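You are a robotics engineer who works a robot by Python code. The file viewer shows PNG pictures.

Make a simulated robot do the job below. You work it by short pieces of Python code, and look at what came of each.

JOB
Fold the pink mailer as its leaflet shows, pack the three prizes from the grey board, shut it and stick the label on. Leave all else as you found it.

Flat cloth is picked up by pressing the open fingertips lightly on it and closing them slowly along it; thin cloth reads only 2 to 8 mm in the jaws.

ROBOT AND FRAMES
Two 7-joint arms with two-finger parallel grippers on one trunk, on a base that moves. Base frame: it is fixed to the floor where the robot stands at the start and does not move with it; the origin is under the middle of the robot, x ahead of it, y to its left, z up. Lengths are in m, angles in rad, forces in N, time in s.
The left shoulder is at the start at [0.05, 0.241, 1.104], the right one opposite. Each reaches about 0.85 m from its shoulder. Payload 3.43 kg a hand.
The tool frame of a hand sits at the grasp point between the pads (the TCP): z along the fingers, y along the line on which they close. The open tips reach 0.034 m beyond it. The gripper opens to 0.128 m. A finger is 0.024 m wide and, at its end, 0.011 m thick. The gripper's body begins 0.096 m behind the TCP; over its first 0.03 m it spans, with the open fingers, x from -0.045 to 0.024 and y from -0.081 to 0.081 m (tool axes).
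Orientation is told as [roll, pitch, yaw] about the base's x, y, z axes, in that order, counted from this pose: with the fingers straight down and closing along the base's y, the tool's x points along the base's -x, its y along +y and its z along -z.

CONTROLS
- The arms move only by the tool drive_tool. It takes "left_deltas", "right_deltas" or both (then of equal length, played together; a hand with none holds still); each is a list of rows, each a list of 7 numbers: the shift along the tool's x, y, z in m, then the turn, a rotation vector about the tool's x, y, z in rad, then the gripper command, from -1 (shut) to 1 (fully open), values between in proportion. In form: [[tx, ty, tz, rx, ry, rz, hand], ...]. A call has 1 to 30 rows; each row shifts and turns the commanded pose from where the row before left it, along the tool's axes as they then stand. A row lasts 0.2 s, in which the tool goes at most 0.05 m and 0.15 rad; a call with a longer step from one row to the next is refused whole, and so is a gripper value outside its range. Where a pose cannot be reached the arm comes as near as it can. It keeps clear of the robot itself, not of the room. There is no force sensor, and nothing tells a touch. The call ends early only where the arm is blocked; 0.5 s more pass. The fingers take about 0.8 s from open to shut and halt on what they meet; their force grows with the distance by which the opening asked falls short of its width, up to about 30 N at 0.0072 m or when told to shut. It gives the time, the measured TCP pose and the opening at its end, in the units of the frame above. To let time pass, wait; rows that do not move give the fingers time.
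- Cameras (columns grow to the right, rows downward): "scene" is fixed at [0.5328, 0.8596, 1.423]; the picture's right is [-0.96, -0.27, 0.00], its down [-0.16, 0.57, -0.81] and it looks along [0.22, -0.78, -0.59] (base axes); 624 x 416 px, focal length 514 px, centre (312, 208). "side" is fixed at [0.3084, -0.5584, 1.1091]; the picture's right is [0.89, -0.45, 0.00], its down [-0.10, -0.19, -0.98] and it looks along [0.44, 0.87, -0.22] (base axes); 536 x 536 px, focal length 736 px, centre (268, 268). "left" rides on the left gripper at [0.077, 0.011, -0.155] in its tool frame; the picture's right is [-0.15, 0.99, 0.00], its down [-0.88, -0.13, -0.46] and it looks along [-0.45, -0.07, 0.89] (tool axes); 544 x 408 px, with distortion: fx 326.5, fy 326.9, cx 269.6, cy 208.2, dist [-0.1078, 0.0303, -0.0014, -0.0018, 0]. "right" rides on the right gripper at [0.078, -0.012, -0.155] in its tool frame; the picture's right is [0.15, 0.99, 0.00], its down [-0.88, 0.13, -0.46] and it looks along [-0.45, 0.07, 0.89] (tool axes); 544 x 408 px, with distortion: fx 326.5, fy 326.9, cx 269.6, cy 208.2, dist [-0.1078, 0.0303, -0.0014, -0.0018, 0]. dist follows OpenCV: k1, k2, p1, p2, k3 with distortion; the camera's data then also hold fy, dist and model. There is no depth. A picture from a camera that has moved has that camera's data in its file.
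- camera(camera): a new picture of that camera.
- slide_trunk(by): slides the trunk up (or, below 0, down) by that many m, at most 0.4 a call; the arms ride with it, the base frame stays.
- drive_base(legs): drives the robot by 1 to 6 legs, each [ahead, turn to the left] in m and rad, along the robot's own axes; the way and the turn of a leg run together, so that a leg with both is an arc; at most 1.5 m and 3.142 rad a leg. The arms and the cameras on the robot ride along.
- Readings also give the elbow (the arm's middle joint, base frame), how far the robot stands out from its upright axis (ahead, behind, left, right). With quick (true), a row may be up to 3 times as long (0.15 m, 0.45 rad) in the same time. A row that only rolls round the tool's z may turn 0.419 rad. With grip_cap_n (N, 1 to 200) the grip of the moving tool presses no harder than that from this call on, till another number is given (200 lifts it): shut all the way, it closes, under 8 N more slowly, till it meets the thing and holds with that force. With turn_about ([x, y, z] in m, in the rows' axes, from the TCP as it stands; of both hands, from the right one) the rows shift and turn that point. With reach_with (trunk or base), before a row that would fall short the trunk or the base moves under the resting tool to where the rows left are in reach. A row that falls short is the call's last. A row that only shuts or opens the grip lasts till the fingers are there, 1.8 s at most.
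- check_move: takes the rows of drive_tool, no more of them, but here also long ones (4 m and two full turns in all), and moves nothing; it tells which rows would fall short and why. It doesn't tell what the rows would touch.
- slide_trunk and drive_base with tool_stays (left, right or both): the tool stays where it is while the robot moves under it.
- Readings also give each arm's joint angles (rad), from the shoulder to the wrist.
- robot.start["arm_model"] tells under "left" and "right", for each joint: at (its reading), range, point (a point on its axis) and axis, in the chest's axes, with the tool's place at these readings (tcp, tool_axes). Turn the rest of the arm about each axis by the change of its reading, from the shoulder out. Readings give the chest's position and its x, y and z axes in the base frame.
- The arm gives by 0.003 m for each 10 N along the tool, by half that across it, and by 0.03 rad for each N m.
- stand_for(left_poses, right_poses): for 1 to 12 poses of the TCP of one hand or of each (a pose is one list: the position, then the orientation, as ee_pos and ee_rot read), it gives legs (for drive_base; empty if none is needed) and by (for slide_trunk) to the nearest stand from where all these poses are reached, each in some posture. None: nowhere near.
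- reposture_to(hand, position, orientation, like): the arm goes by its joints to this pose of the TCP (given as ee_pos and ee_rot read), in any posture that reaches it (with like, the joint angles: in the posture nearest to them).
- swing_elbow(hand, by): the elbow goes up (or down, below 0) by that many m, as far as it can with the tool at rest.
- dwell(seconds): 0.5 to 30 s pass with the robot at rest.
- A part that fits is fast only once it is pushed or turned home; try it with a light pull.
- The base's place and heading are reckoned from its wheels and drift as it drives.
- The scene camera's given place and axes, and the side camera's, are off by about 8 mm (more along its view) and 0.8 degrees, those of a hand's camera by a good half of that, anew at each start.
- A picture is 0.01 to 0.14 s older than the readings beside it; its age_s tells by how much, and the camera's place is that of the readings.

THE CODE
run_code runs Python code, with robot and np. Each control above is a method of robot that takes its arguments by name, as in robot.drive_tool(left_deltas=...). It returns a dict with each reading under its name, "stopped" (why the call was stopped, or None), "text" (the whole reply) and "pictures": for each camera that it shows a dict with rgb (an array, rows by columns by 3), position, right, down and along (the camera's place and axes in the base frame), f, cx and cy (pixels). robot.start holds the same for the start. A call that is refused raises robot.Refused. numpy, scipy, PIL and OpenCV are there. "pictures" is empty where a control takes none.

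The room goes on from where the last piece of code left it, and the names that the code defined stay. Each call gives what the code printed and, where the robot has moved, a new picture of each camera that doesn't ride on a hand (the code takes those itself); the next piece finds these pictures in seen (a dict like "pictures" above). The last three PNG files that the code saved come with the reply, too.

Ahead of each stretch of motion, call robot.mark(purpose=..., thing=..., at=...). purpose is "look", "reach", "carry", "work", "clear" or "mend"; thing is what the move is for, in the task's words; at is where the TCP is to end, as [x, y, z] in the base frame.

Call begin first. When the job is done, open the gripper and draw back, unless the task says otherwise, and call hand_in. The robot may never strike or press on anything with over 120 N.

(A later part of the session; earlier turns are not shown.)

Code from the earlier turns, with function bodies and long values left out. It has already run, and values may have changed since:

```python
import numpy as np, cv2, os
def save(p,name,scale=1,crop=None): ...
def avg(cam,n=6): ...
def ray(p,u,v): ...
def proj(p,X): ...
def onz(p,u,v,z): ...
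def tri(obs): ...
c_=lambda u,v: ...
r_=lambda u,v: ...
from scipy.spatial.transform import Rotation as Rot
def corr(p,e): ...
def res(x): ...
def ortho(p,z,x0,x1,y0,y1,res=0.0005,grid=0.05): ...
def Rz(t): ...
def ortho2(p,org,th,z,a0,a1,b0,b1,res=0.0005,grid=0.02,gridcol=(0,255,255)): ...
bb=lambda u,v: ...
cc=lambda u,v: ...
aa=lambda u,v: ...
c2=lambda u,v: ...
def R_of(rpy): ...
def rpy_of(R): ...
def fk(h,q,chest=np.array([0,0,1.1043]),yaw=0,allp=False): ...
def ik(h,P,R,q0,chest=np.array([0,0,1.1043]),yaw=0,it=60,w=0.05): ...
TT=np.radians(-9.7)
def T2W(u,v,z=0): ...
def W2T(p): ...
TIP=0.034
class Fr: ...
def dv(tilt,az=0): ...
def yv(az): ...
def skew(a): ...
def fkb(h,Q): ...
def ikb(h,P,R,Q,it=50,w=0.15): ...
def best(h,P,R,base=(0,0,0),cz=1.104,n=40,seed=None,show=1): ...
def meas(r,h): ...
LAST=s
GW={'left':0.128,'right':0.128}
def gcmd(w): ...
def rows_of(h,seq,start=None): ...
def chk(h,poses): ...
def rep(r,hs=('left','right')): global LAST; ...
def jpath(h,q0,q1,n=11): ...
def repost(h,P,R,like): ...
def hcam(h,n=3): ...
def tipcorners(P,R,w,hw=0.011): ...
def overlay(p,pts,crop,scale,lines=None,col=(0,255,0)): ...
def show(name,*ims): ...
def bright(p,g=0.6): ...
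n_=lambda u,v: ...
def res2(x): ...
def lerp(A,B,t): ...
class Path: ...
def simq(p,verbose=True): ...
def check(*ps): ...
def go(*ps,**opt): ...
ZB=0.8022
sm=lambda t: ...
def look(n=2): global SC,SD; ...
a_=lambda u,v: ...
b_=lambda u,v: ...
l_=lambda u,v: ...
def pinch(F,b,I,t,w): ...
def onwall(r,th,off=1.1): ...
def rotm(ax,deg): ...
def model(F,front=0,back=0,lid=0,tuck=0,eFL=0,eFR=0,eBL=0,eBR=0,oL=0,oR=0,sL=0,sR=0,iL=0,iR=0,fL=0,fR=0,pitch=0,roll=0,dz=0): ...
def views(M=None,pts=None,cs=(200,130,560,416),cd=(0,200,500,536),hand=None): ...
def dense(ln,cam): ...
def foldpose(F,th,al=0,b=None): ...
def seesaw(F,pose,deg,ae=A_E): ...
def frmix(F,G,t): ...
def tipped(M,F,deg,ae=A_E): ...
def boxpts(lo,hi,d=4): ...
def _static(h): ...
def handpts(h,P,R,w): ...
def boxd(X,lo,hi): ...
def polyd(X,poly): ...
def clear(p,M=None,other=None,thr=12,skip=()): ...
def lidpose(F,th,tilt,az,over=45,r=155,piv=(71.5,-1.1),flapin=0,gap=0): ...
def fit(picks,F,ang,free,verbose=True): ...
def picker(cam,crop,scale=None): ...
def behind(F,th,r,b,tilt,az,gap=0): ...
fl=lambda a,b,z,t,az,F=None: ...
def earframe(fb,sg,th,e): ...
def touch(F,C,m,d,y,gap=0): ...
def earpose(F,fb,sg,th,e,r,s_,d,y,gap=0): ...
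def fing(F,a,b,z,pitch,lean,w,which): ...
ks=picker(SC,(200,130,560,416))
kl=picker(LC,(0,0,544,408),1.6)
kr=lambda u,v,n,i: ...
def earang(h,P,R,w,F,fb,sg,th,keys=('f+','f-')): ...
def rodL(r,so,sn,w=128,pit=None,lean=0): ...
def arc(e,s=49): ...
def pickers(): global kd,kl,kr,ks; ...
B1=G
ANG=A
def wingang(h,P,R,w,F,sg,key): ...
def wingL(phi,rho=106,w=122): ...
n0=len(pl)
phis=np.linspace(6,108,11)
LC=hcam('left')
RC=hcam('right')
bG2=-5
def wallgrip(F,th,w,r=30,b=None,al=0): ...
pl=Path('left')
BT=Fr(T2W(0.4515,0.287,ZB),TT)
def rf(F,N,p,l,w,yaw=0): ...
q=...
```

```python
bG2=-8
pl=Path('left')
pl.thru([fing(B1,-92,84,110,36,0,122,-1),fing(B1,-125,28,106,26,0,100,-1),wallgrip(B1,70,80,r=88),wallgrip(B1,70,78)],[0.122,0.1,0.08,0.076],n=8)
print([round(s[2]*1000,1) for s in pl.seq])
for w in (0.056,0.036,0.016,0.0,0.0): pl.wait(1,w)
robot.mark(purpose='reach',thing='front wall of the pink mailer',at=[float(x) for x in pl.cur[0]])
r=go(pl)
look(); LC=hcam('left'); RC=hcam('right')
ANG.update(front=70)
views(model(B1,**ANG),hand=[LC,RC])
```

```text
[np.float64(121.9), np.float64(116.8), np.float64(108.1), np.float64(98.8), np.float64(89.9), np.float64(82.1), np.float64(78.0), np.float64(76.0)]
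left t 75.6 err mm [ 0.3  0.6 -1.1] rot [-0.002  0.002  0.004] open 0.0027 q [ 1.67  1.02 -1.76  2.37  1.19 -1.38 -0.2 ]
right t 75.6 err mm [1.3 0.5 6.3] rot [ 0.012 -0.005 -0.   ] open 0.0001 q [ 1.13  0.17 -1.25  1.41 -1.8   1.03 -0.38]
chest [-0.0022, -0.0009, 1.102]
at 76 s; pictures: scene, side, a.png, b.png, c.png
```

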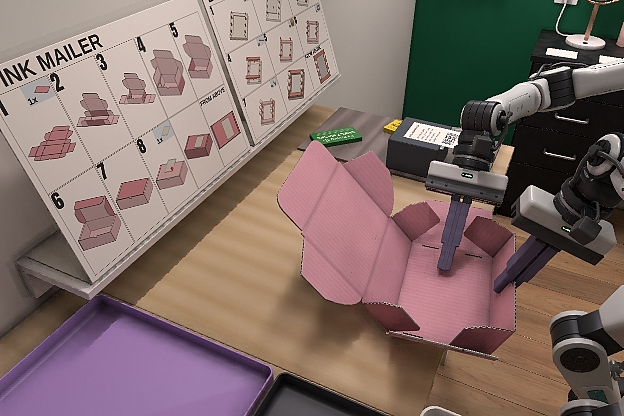

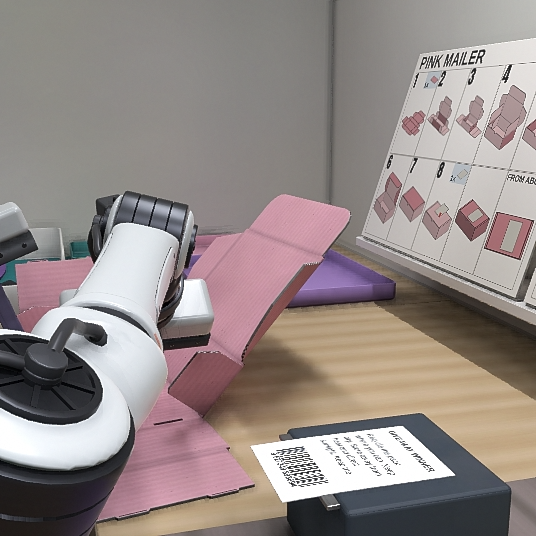

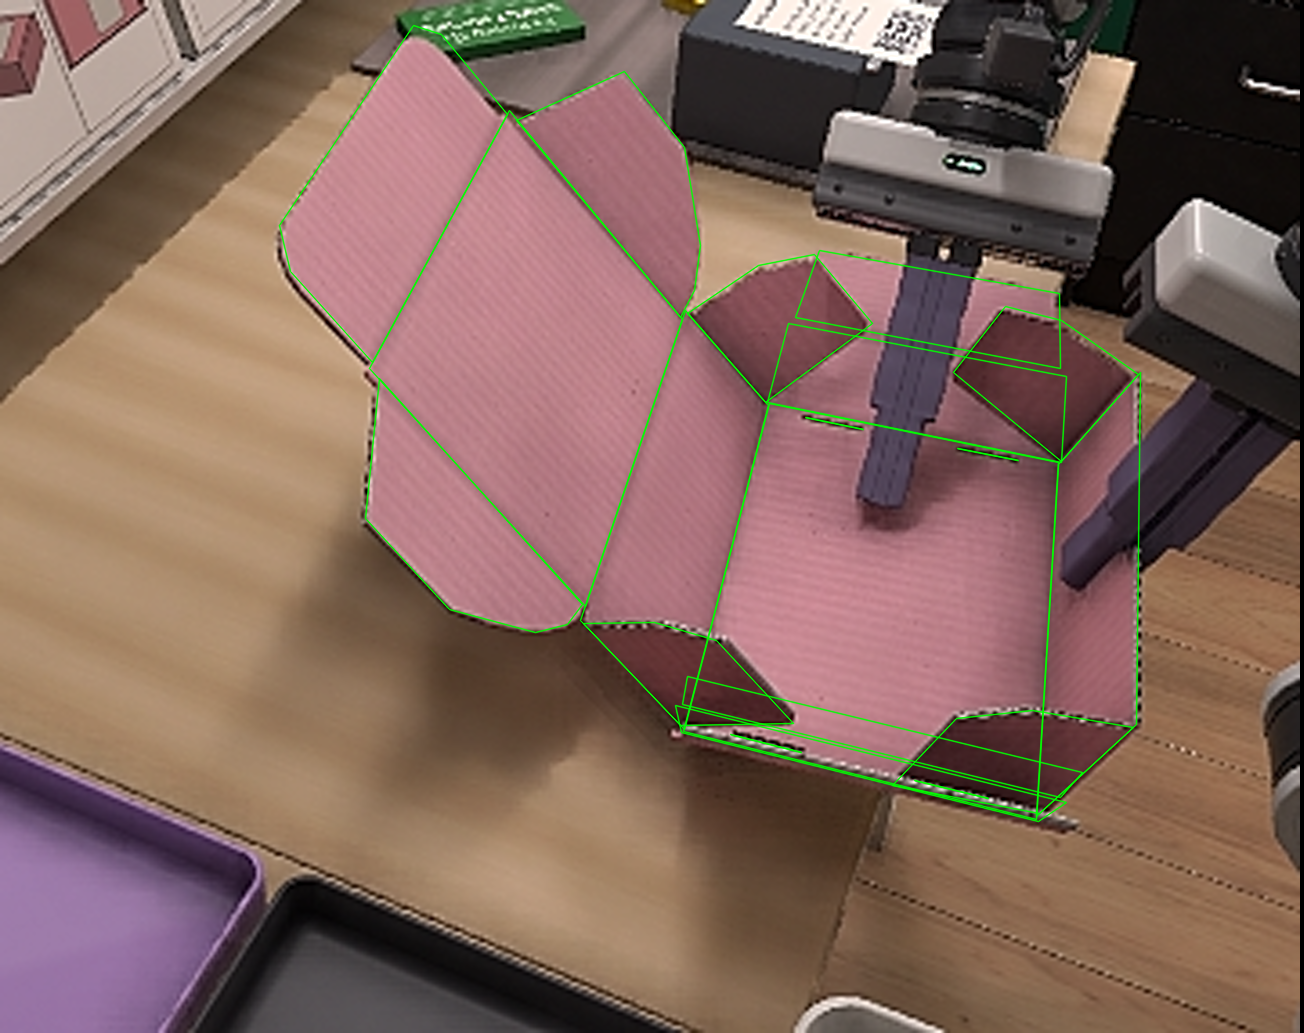

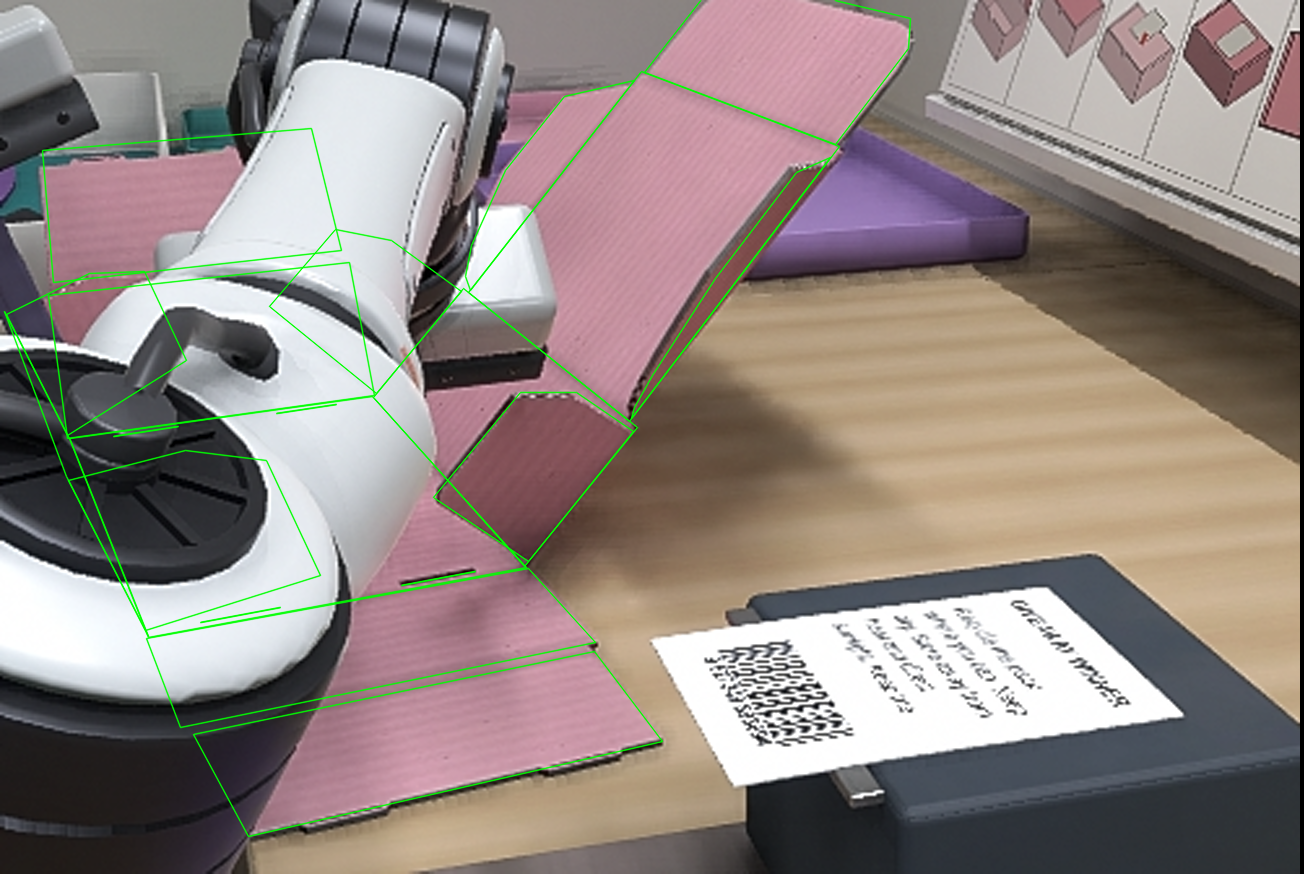

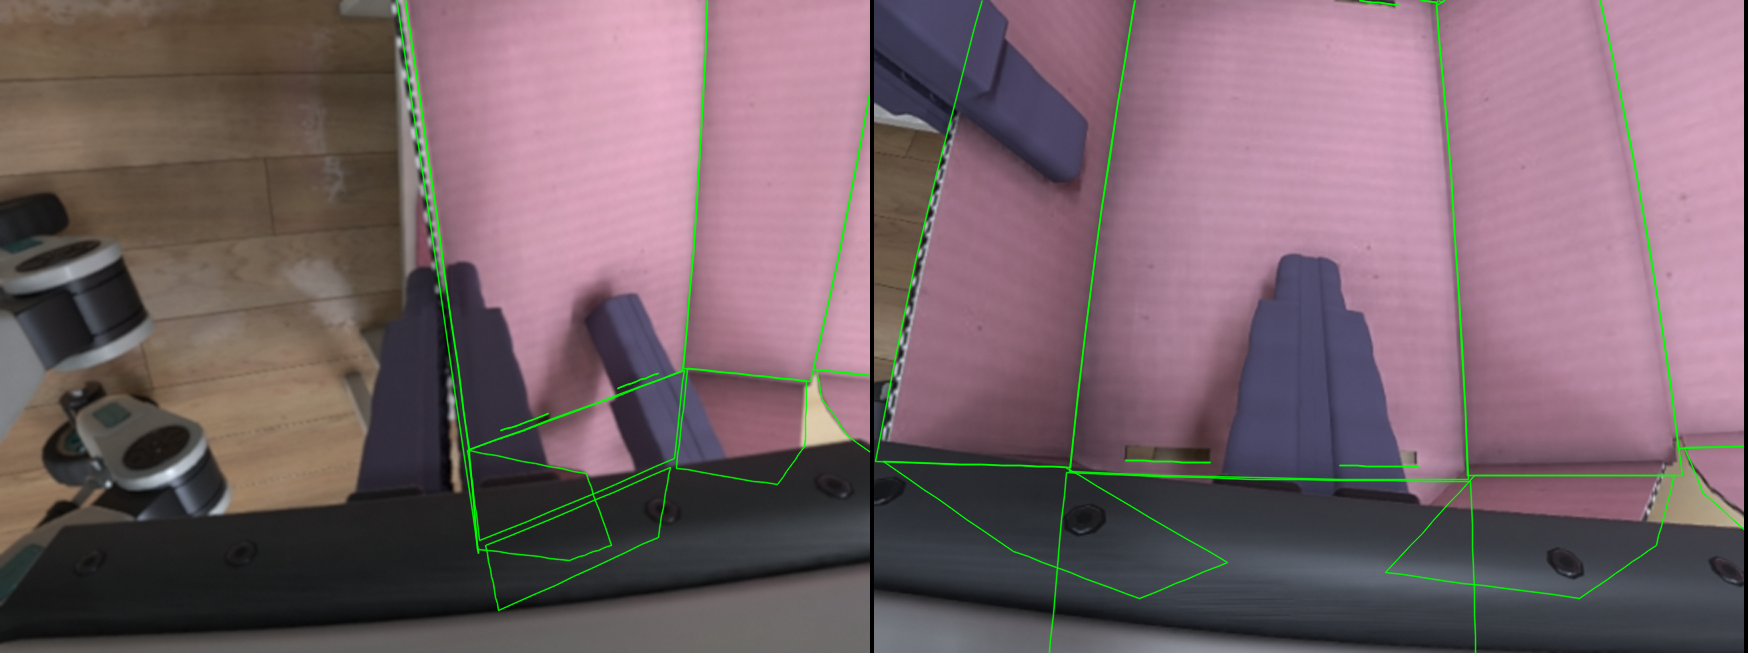

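```python
ANG.update(oL=52,back=45.5,lid=1.5)
def rfp(N,p,l,w,yaw=0): return rf(BT,N,p,l,w,yaw)
pr=Path('right')
pr.thru([fl(7,-62,45,43,83),rf(B1,(-25,-135,122),8,38,50),rfp((-95,-205,75),30,20,112),rfp((-98,-218,6),42,14,124),rfp((-47,-218,-31),50,12,124)],[0.0,0.05,0.112,0.124,0.124],step=0.04)
pl=Path('left'); pl.wait(2)
Fs=[frmix(B1,BT,sm(t)) for t in np.linspace(0,1,6)[1:]]
for F in Fs: pl.to(wallgrip(F,70,0),n=1)
FF=lambda i: B1 if i<2 else Fs[min(i-2,4)]
for i,(P,R,w) in enumerate(pr.seq): print(i,np.round(FF(i).inv(P+TIP*R[:,2]-R[:,1]*(w/2+.005))),np.round(FF(i).inv(P+TIP*R[:,2]+R[:,1]*(w/2+.005))),round(w*1000))
clear(pr,lambda i:model(FF(i),**ANG),other=pl,thr=14)
check(pl,pr)
```

```text
0 [  1. -60.  37.] [ 13. -62.  37.] 2
1 [ -6. -83.  67.] [ 19. -86.  68.] 15
2 [ -15. -108.   95.] [  27. -112.   98.] 32
3 [ -32. -136.  109.] [  31. -142.  118.] 54
4 [ -48. -158.  108.] [  30. -165.  127.] 71
5 [ -63. -175.   98.] [  27. -185.  128.] 86
6 [ -78. -190.   84.] [  20. -205.  127.] 99
7 [ -92. -203.   64.] [  12. -223.  123.] 111
8 [ -97. -213.   33.] [   6. -234.  108.] 119
9 [ -83. -217.   -3.] [  13. -239.   87.] 124
10 [ -47. -218.  -31.] [  39. -239.   69.] 124
   right ('f-', 'iR') [(9, 10), (10, 2)]
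   right ('f-', 'table') [(10, 10)]
left 7 rows; model: worst margin 0.15 err 0.0000 end q [ 1.59  1.09 -1.66  2.35  1.2  -1.35 -0.44]
right 11 rows; model: worst margin 0.19 err 0.0000 end q [ 1.63  0.14 -2.03  2.19 -2.54  1.67  0.9 ]
every row is in reach
at 76 s; pictures: scene, side
```

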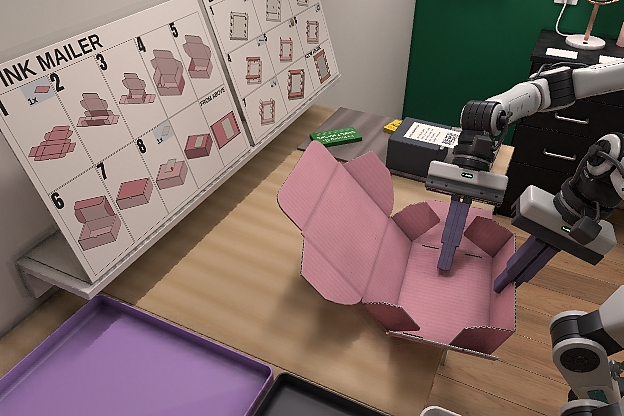

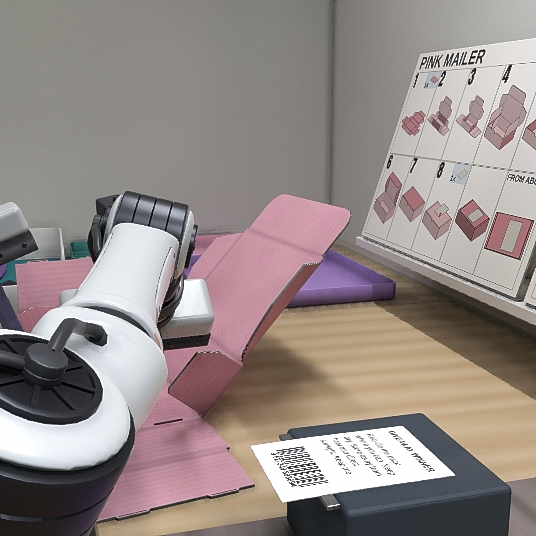

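```python
def tidy(p,thr=0.0035):
    "no opening changes under 3 mm from row to row"
    w0=GW[p.h]; last=p.seq[-1][2]; out=[]
    for i,(P,R,w) in enumerate(p.seq):
        if abs(w-last)<thr and all(abs(s[2]-last)<thr for s in p.seq[i:]): w=last
        if abs(w-w0)<thr: w=w0
        out.append((P,R,w)); w0=w
    p.seq=out; p.cur=out[-1]; return p
pr=Path('right')
pr.thru([fl(7,-62,45,43,83),rf(B1,(-25,-135,122),8,38,50),rfp((-92,-205,75),30,20,112),rfp((-92,-218,6),44,14,124)],[0.0,0.05,0.112,0.124],step=0.04)
tidy(pr); print([round(s[2]*1000) for s in pr.seq])
robot.mark(purpose='reach',thing='right side wall of the pink mailer',at=[float(x) for x in pr.cur[0]])
r=go(pl,pr)
B1=BT
look(); LC=hcam('left'); RC=hcam('right')
views(model(B1,**ANG),hand=[LC,RC])
```

```text
[0, 15, 32, 53, 71, 85, 98, 110, 118, 124]
left t 78.7 err mm [-0.3  1.3  0.5] rot [-0.001 -0.006  0.003] open 0.0027 q [ 1.69  1.09 -1.78  2.36  1.21 -1.31 -0.42]
right t 78.7 err mm [ 0.2 -0.2 -1.1] rot [0.002 0.004 0.   ] open 0.1236 q [ 1.52  0.23 -1.77  2.32 -2.47  1.8   0.77]
chest [-0.0006, 0.0006, 1.1005]
at 79 s; pictures: scene, side, a.png, b.png, c.png
```

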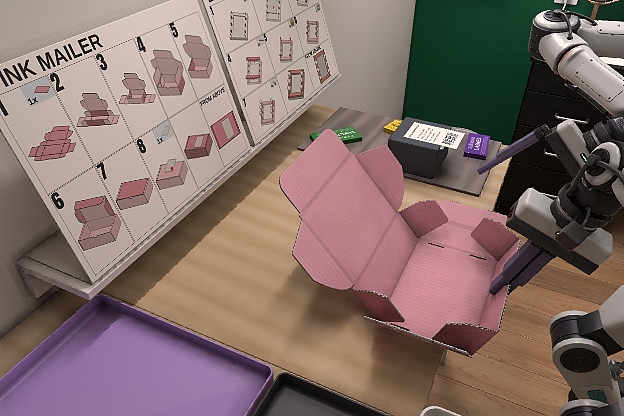

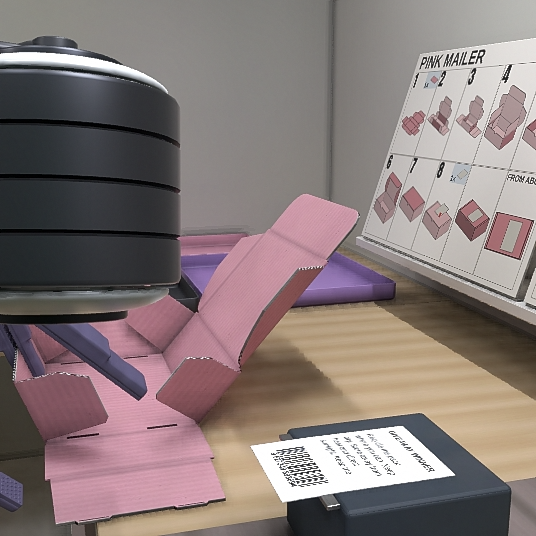

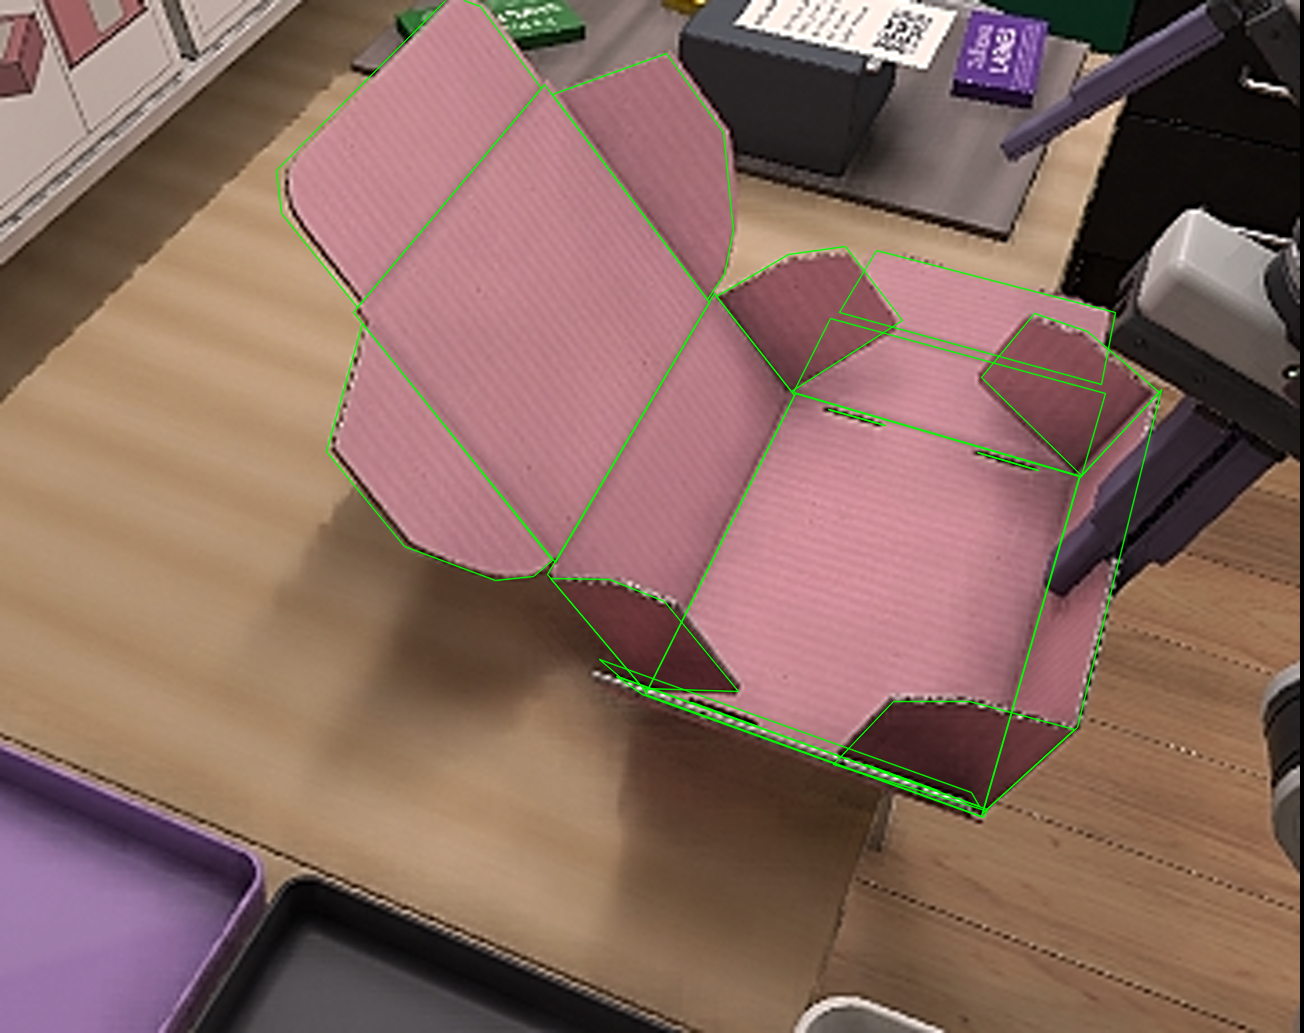

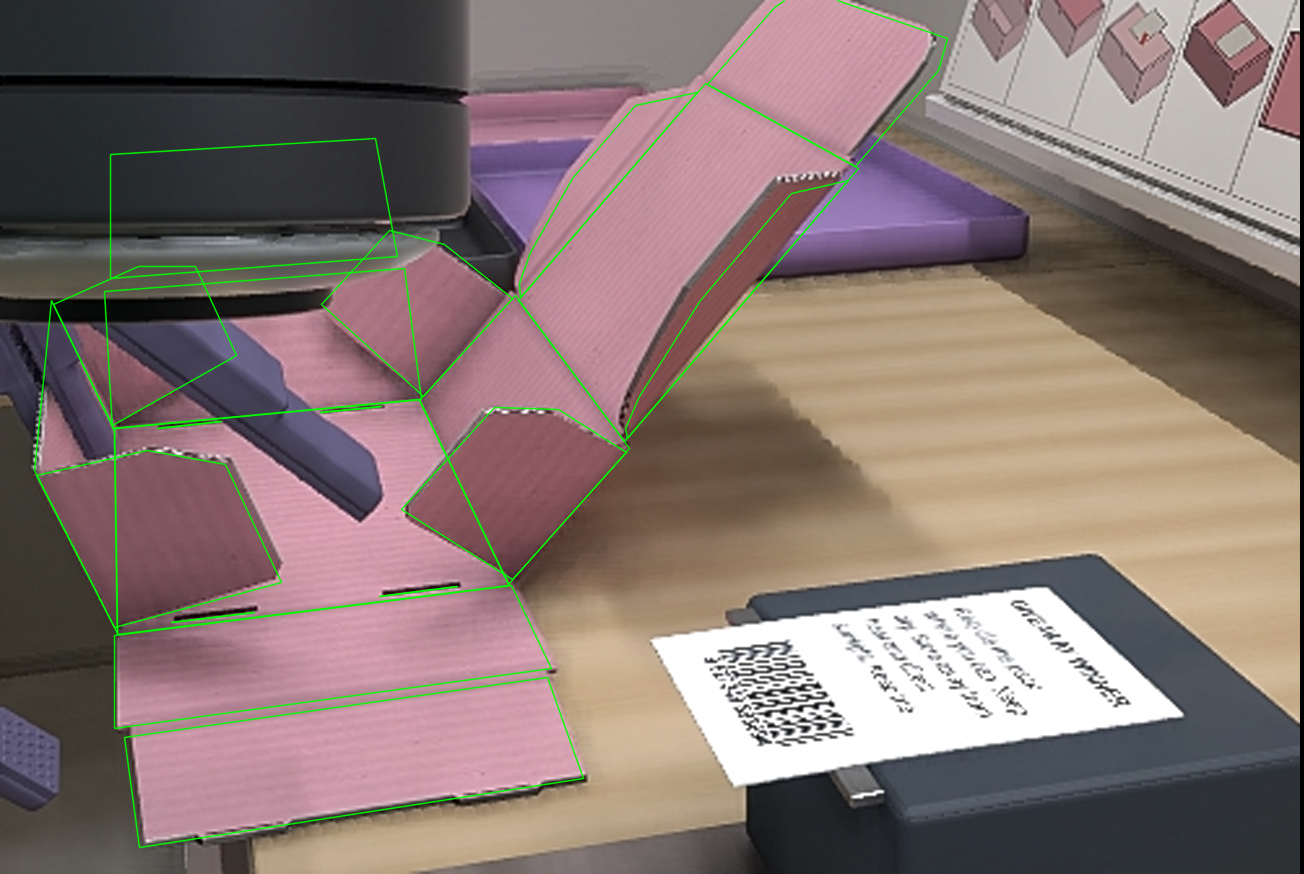

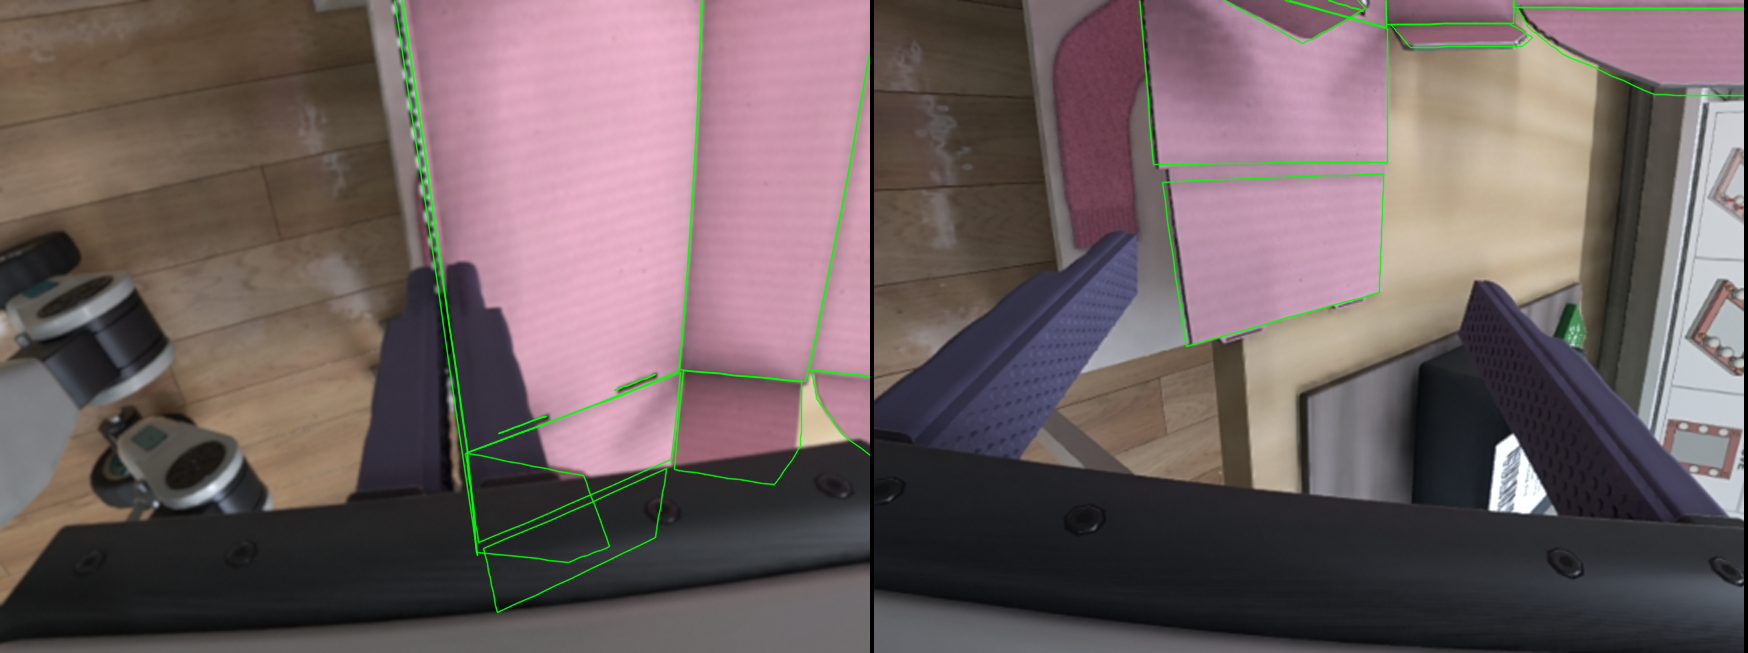

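```python
ANG.update(oL=50,back=46.5,lid=1.5,fR=43)
def wingR(phi,p,l,rho,a=-46,w=124,yaw=0,gap=0):
    f=np.radians(phi); e=np.array([0,-np.cos(f),np.sin(f)]); n=np.array([0,np.sin(f),np.cos(f)]); H=np.array([0,-112.5,-1.1])
    N=H+rho*e+(a,0,0); P,R=rfp(N,p,l,w,yaw); X=B1.inv(handpts('right',P,R,w/1000)['f-'])-H
    k=abs(X[:,0])<np.interp(X@e,[0,70,76,144],[72.5,72.5,68,65.5])
    return rfp(N-n*((X[k]@n).max()+1.1+gap),p,l,w,yaw)
def two(F,N,Fp,d0):
    N=np.array(N,float); Fp=np.array(Fp,float); y=Fp-N; L=np.linalg.norm(y); y/=L; d=np.array(d0,float); d=d-y*(y@d)
    return F.tip(*((N+Fp)/2),d,y),(L-10)/1000
def addtwo(p,F,keys,**kw):
    o=[two(F,*k) for k in keys]; return p.thru([x[0] for x in o],[x[1] for x in o],**kw)
pr=Path('right')
pr.to(rfp((-70,-218,-14),48,13,124),n=1).to(wingR(0,50,12,105,gap=3),n=1)
n0=len(pr)
phis=np.array([8,18,29,40,50,59,68,77,86,95,102,107])
for f in phis:
    I=lambda v:np.interp(f,[0,30,55,75,90,107],v)
    pr.to(wingR(f,I([50,48,42,30,17,4]),I([12,18,31,44,52,56]),I([105,98,90,86,85,85]),yaw=I([0,0,0,-2,-5,-9])),n=1)
n1=len(pr)
addtwo(pr,B1,[((-38,-124,52),(95,-132,52),dv(56,90)),((8,-124,35),(141,-126,33),dv(55,90)),((9,-122,35),(141,-98,32),dv(55,90))],n=6)
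tidy(pr)
oR=[0]*n0+list(phis)+[94,84,82,83,85,87]
for i,(P,R,w) in enumerate(pr.seq): print(i,np.round(B1.inv(P+TIP*R[:,2]-R[:,1]*(w/2+.005))),np.round(B1.inv(P+TIP*R[:,2]+R[:,1]*(w/2+.005))),round(w*1000),wingang('right',P,R,w,B1,-1,'f-'),wingang('right',P,R,w,B1,-1,'f+'),round(np.linalg.norm(Rot.from_matrix(pr.seq[i-1][1].T@R).as_rotvec()),3) if i else '')
def Mi(i):
    e=max(70,oR[i]+max(0,oR[i]-90)*1.2); return model(B1,**dict(ANG,oR=oR[i],eBR=e,eFR=e))
clear(pr,Mi,thr=14,skip=('iR','oR')); check(pr)
```

```text
0 [ -70. -218.  -14.] [  20. -240.   83.] 124 (-3, -68, 95) (37, 20, 146) 
1 [ -46. -218.  -31.] [  40. -239.   70.] 124 (-2, -66, 98) (36, 28, 146) 0.039
2 [ -46. -218.  -14.] [  41. -242.   85.] 124 (7, -66, 101) (36, 38, 145) 0.029
3 [ -46. -217.    4.] [  42. -244.  101.] 124 (17, -66, 104) None 0.037
4 [ -46. -211.   23.] [  44. -242.  118.] 124 (29, -68, 109) None 0.04
5 [ -46. -200.   42.] [  48. -238.  130.] 124 (40, -67, 114) None 0.104
6 [ -46. -186.   57.] [  52. -229.  138.] 124 (49, -65, 117) None 0.1
7 [ -46. -170.   69.] [  57. -218.  140.] 124 (58, -48, 88) None 0.109
8 [ -46. -157.   75.] [  64. -208.  133.] 124 (67, -48, 89) None 0.133
9 [ -46. -144.   80.] [  70. -193.  125.] 124 (76, -48, 91) (55, 66, 146) 0.134
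10 [ -46. -129.   83.] [  77. -174.  113.] 124 (85, -48, 93) (62, 65, 145) 0.142
11 [ -46. -113.   84.] [  81. -152.  103.] 124 (94, -48, 95) (65, 65, 145) 0.118
12 [ -46. -101.   83.] [  83. -134.   94.] 124 (101, -48, 96) (66, 66, 146) 0.078
13 [-46. -93.  82.] [  85. -121.   87.] 124 (106, -48, 97) (63, 66, 142) 0.055
14 [ -42. -108.   67.] [  90. -126.   70.] 124 (99, -45, 79) None 0.078
15 [ -32. -121.   52.] [ 101. -130.   53.] 124 (89, -35, 63) None 0.073
16 [ -12. -124.   42.] [ 122. -129.   41.] 124 (85, -15, 54) None 0.036
17 [   5. -124.   36.] [ 139. -120.   34.] 124 (85, 10, 47) None 0.06
18 [   8. -123.   35.] [ 141. -109.   32.] 124 (86, 13, 46) None 0.078
19 [   9. -122.   35.] [141. -98.  32.] 124 (88, 13, 46) None 0.078
   right ('f-', 'table') [(1, 9), (2, 9), (3, 11)]
   right ('f-', 'eFR') [(11, 14), (14, 0), (15, -1), (16, 2)]
   right ('f+', 'eBR') [(15, 9), (16, 10)]
   right ('f+', 'fR') [(15, 11), (16, 11), (19, 11)]
   right ('f+', 'back') [(16, 10)]
   right ('f-', 'eBR') [(17, 14), (18, 11), (19, 10)]
   right ('f+', 'lid') [(19, 11)]
right 20 rows; model: worst margin 0.20 err 0.0000 end q [ 1.29  0.38 -1.46  1.19 -0.98  0.9  -1.1 ]
every row is in reach
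at 79 s; pictures: scene, side
```

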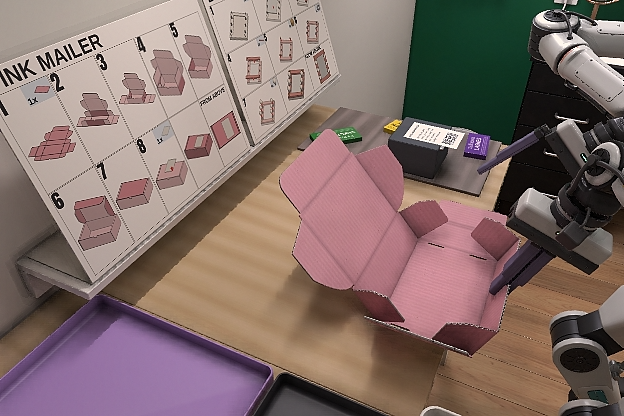

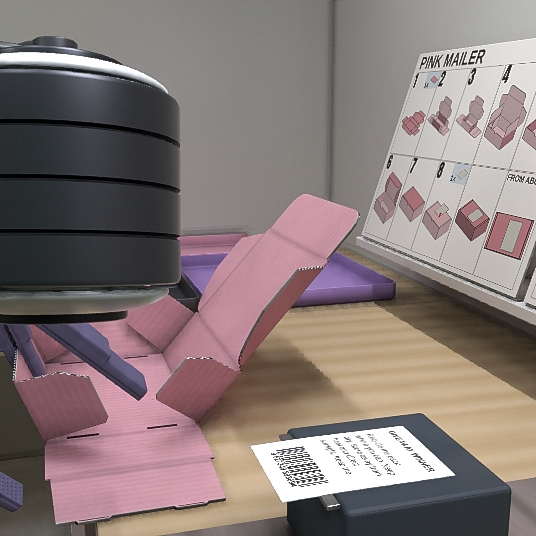

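```python
pr.seq=pr.seq[:n1]; pr.cur=pr.seq[-1]
addtwo(pr,B1,[((-41,-122,72),(92,-136,72),dv(56,90)),((-28,-131,46),(105,-134,45),dv(56,90)),((8,-125,35),(141,-126,33),dv(55,90)),((9,-122,35),(141,-98,32),dv(55,90))],n=6)
tidy(pr)
for i,(P,R,w) in list(enumerate(pr.seq))[n1:]: print(i,np.round(B1.inv(P+TIP*R[:,2]-R[:,1]*(w/2+.005))),round(w*1000),wingang('right',P,R,w,B1,-1,'f-'))
robot.mark(purpose='work',thing='right side wall of the pink mailer',at=[float(x) for x in pr.cur[0]])
r=go(pr)
look(); LC=hcam('left'); RC=hcam('right')
ANG.update(oR=88,eFR=88,eBR=88)
views(model(B1,**ANG),hand=[LC,RC])
```

```text
14 [ -42. -113.   74.] 124 (95, -45, 86)
15 [ -35. -127.   58.] 124 (84, -37, 70)
16 [ -17. -129.   43.] 124 (80, -20, 55)
17 [   4. -125.   36.] 124 (83, 9, 47)
18 [   8. -123.   35.] 124 (86, 13, 46)
19 [   9. -122.   35.] 124 (88, 13, 46)
left t 83.1 err mm [ 0.6  0.4 -0. ] rot [-0.001 -0.01   0.01 ] open 0.0027 q [ 1.69  1.09 -1.78  2.36  1.21 -1.31 -0.4 ]
right t 83.1 err mm [ 0.3 -2.   1.3] rot [-0.003  0.007  0.006] open 0.1239 q [ 1.29  0.38 -1.46  1.19 -0.98  0.91 -1.1 ]
chest [-0.0002, -0.0001, 1.1016]
at 83 s; pictures: scene, side, a.png, b.png, c.png
```

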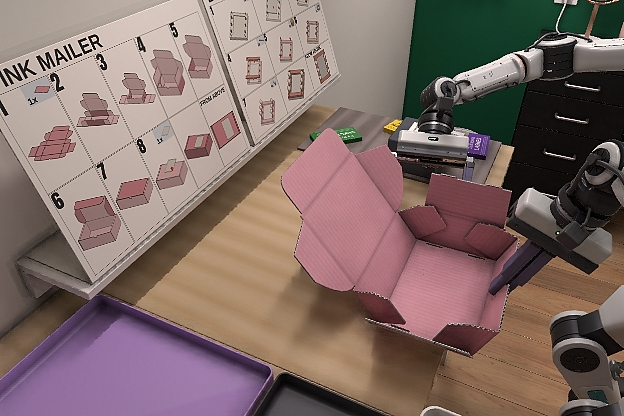

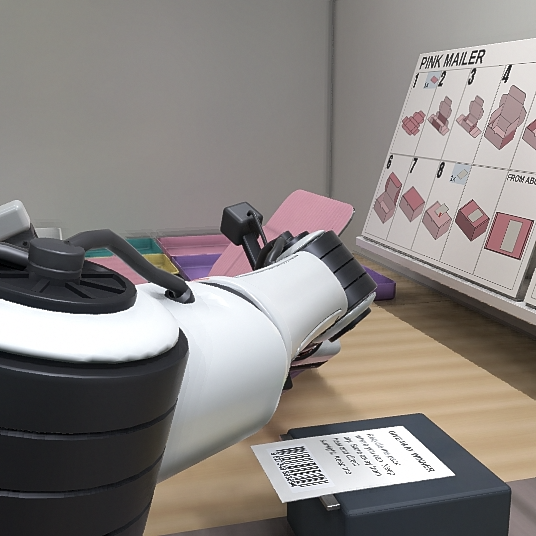

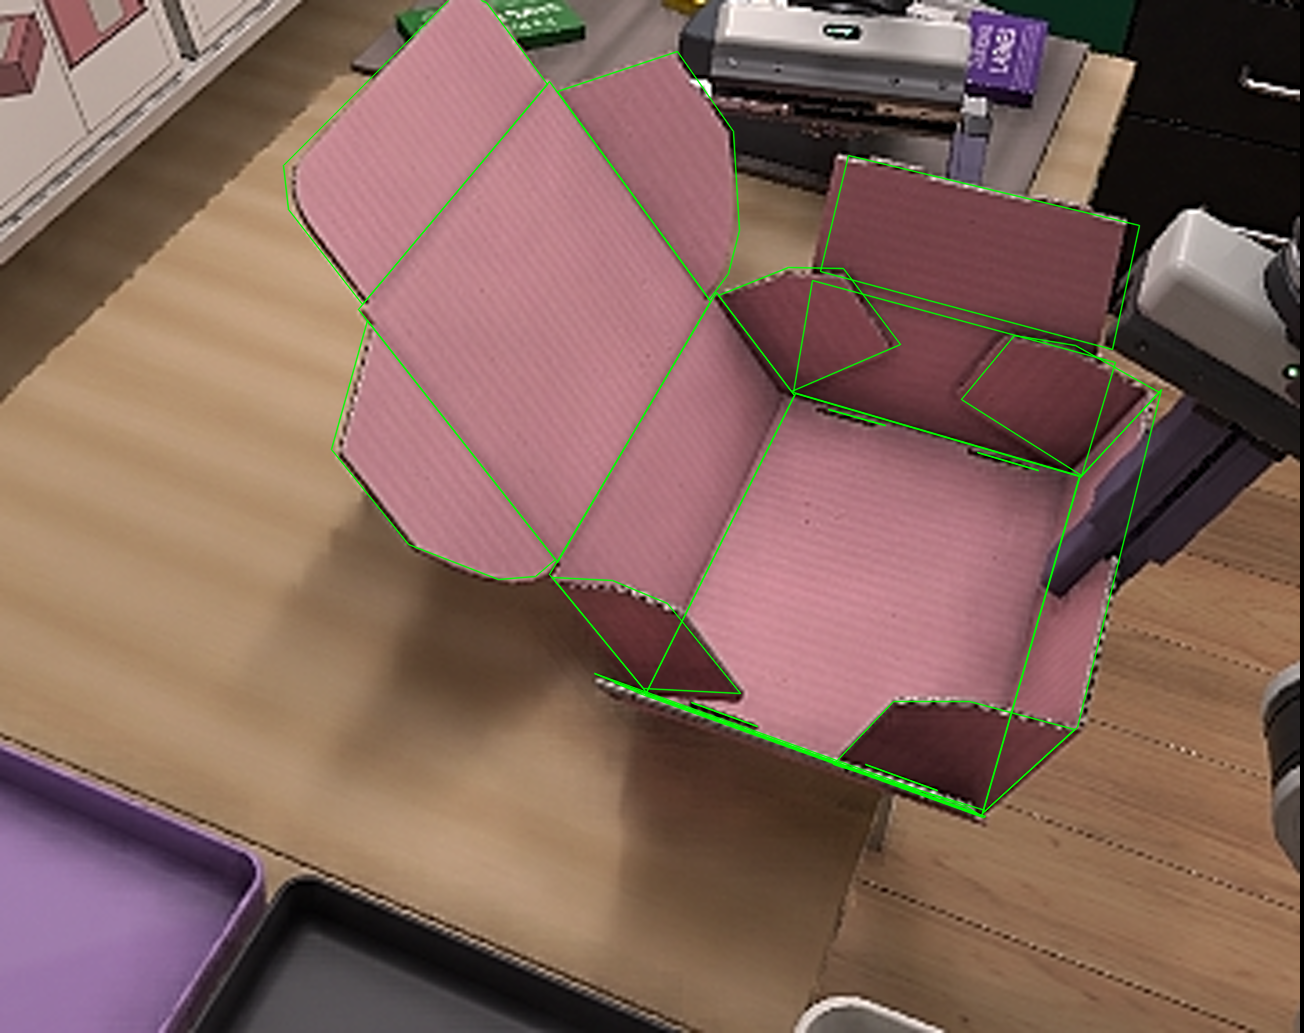

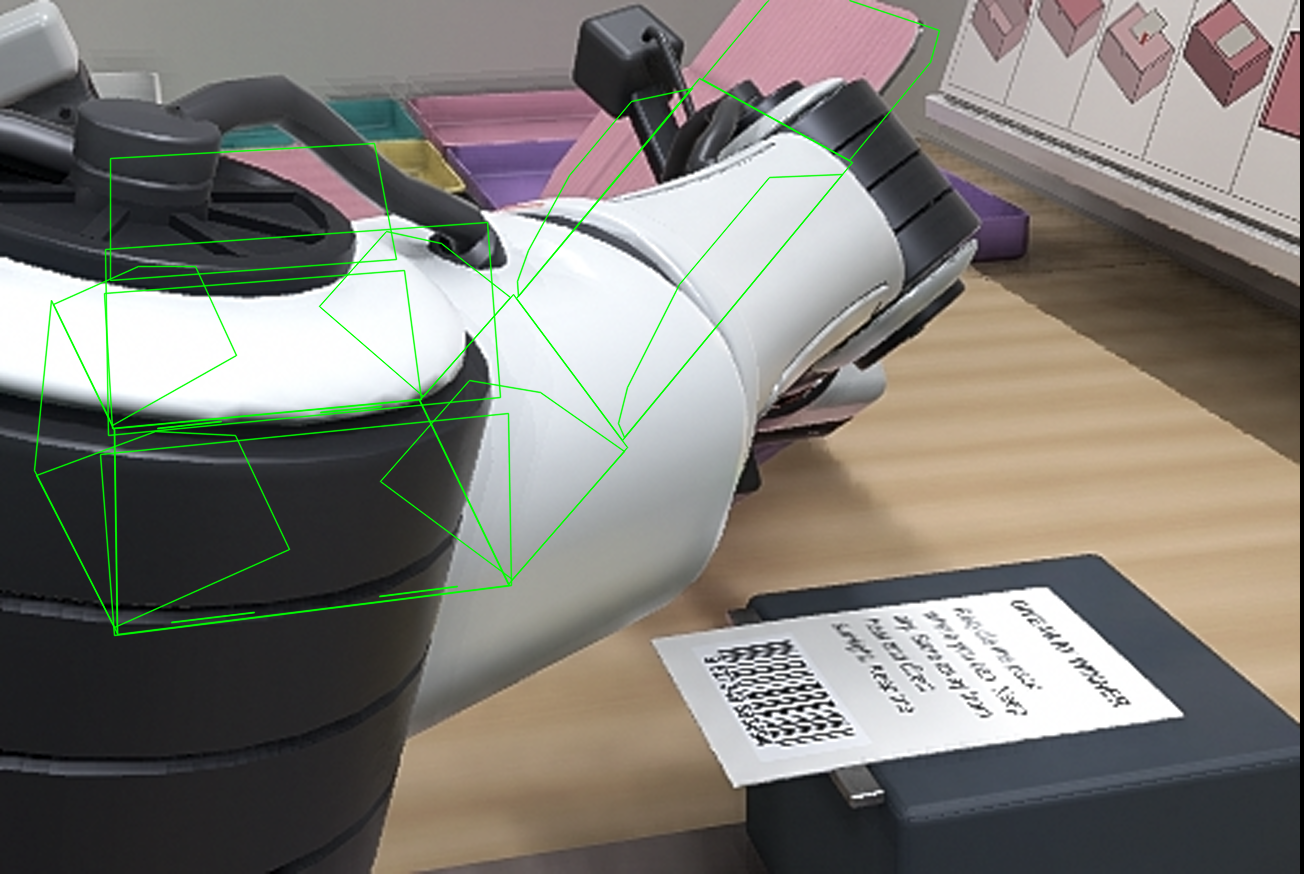

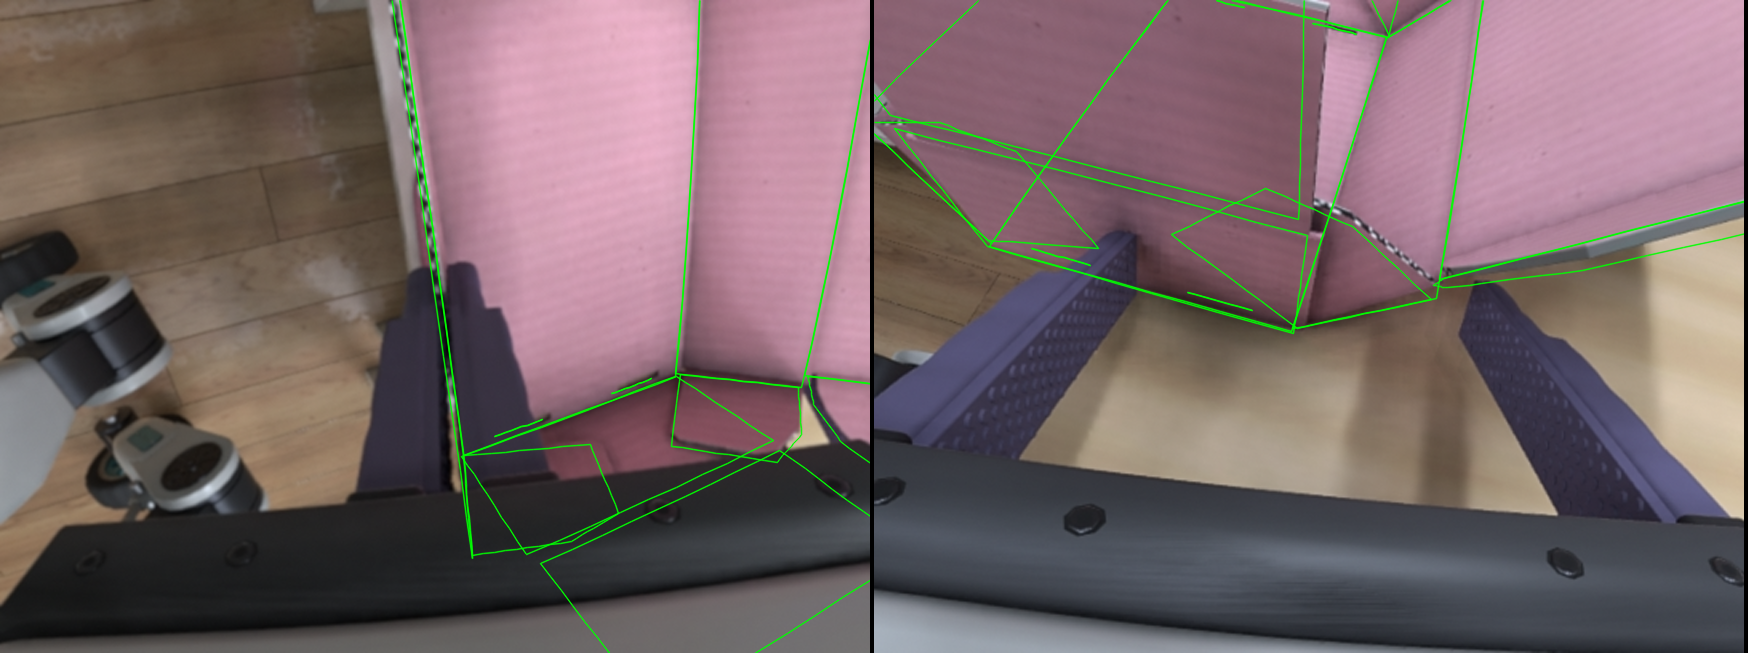

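```python
pickers()
pk=[ks(838,157,'iR',2),ks(1125,219,'iR',3),ks(818,409,'slotR1',1),ks(969,451,'slotR-1',0),ks(893,347,'eBR',1),ks(956,397,'eFR',1),ks(1149,392,'front',3),ks(1083,729,'front',2),
    ks(366,307,'lid',2),ks(340,453,'fL',4),ks(742,694,'eBL',1),ks(553,578,'back',2),ks(757,728,'slotL1',0),
    kr(1324,233,'oR',2),kr(1328,5,'iR',2),kr(1308,330,'oR',1),kr(1358,33,'slotL1',1),kl(658,374,'slotR1',1),kl(550,416,'slotR-1',0)]
G,A=fit(pk,B1,dict(ANG,iR=0),['a','b','yaw','front','back','eBR','eFR','oR','iR','lid'])
B2=G; print(W2T(B2.c),np.degrees(B2.th-TT))
P,R=meas(LAST,'left'); print('left tip in new frame',B2.inv(P+TIP*R[:,2]),np.degrees(np.arctan2(*(B2.R.T@R[:,1])[[1,0]])))
P,R=meas(LAST,'right'); w=0.124; print(B2.inv(P+TIP*R[:,2]-R[:,1]*(w/2+.005)),B2.inv(P+TIP*R[:,2]+R[:,1]*(w/2+.005)),wingang('right',P,R,w,B2,-1,'f-'))
views(model(B2,**A),hand=[LC,RC])
```

```text
{'a': 2.6, 'b': 1.0, 'yaw': 1.2, 'front': 67.8, 'back': 48.5, 'eBR': 88.1, 'eFR': 89.5, 'oR': 88.1, 'iR': -4.2, 'lid': 2.3} res px [1.9 1.2 0.2 0.6 0.3 0.9 2.2 0.2 0.4 0.4 1.6 0.9 0.4 0.3 0.2 1.4 0.7 0.7 0.5]
[0.4541 0.288  0.8022] 1.1887728785094676
left tip in new frame [-83.7071  -6.588   27.1676] -0.6319723375412856
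[   4.2665 -125.5156   36.685 ] [ 136.391  -103.5285   32.7226] (84, 8, 48)
at 83 s; pictures: a.png, b.png, c.png
```

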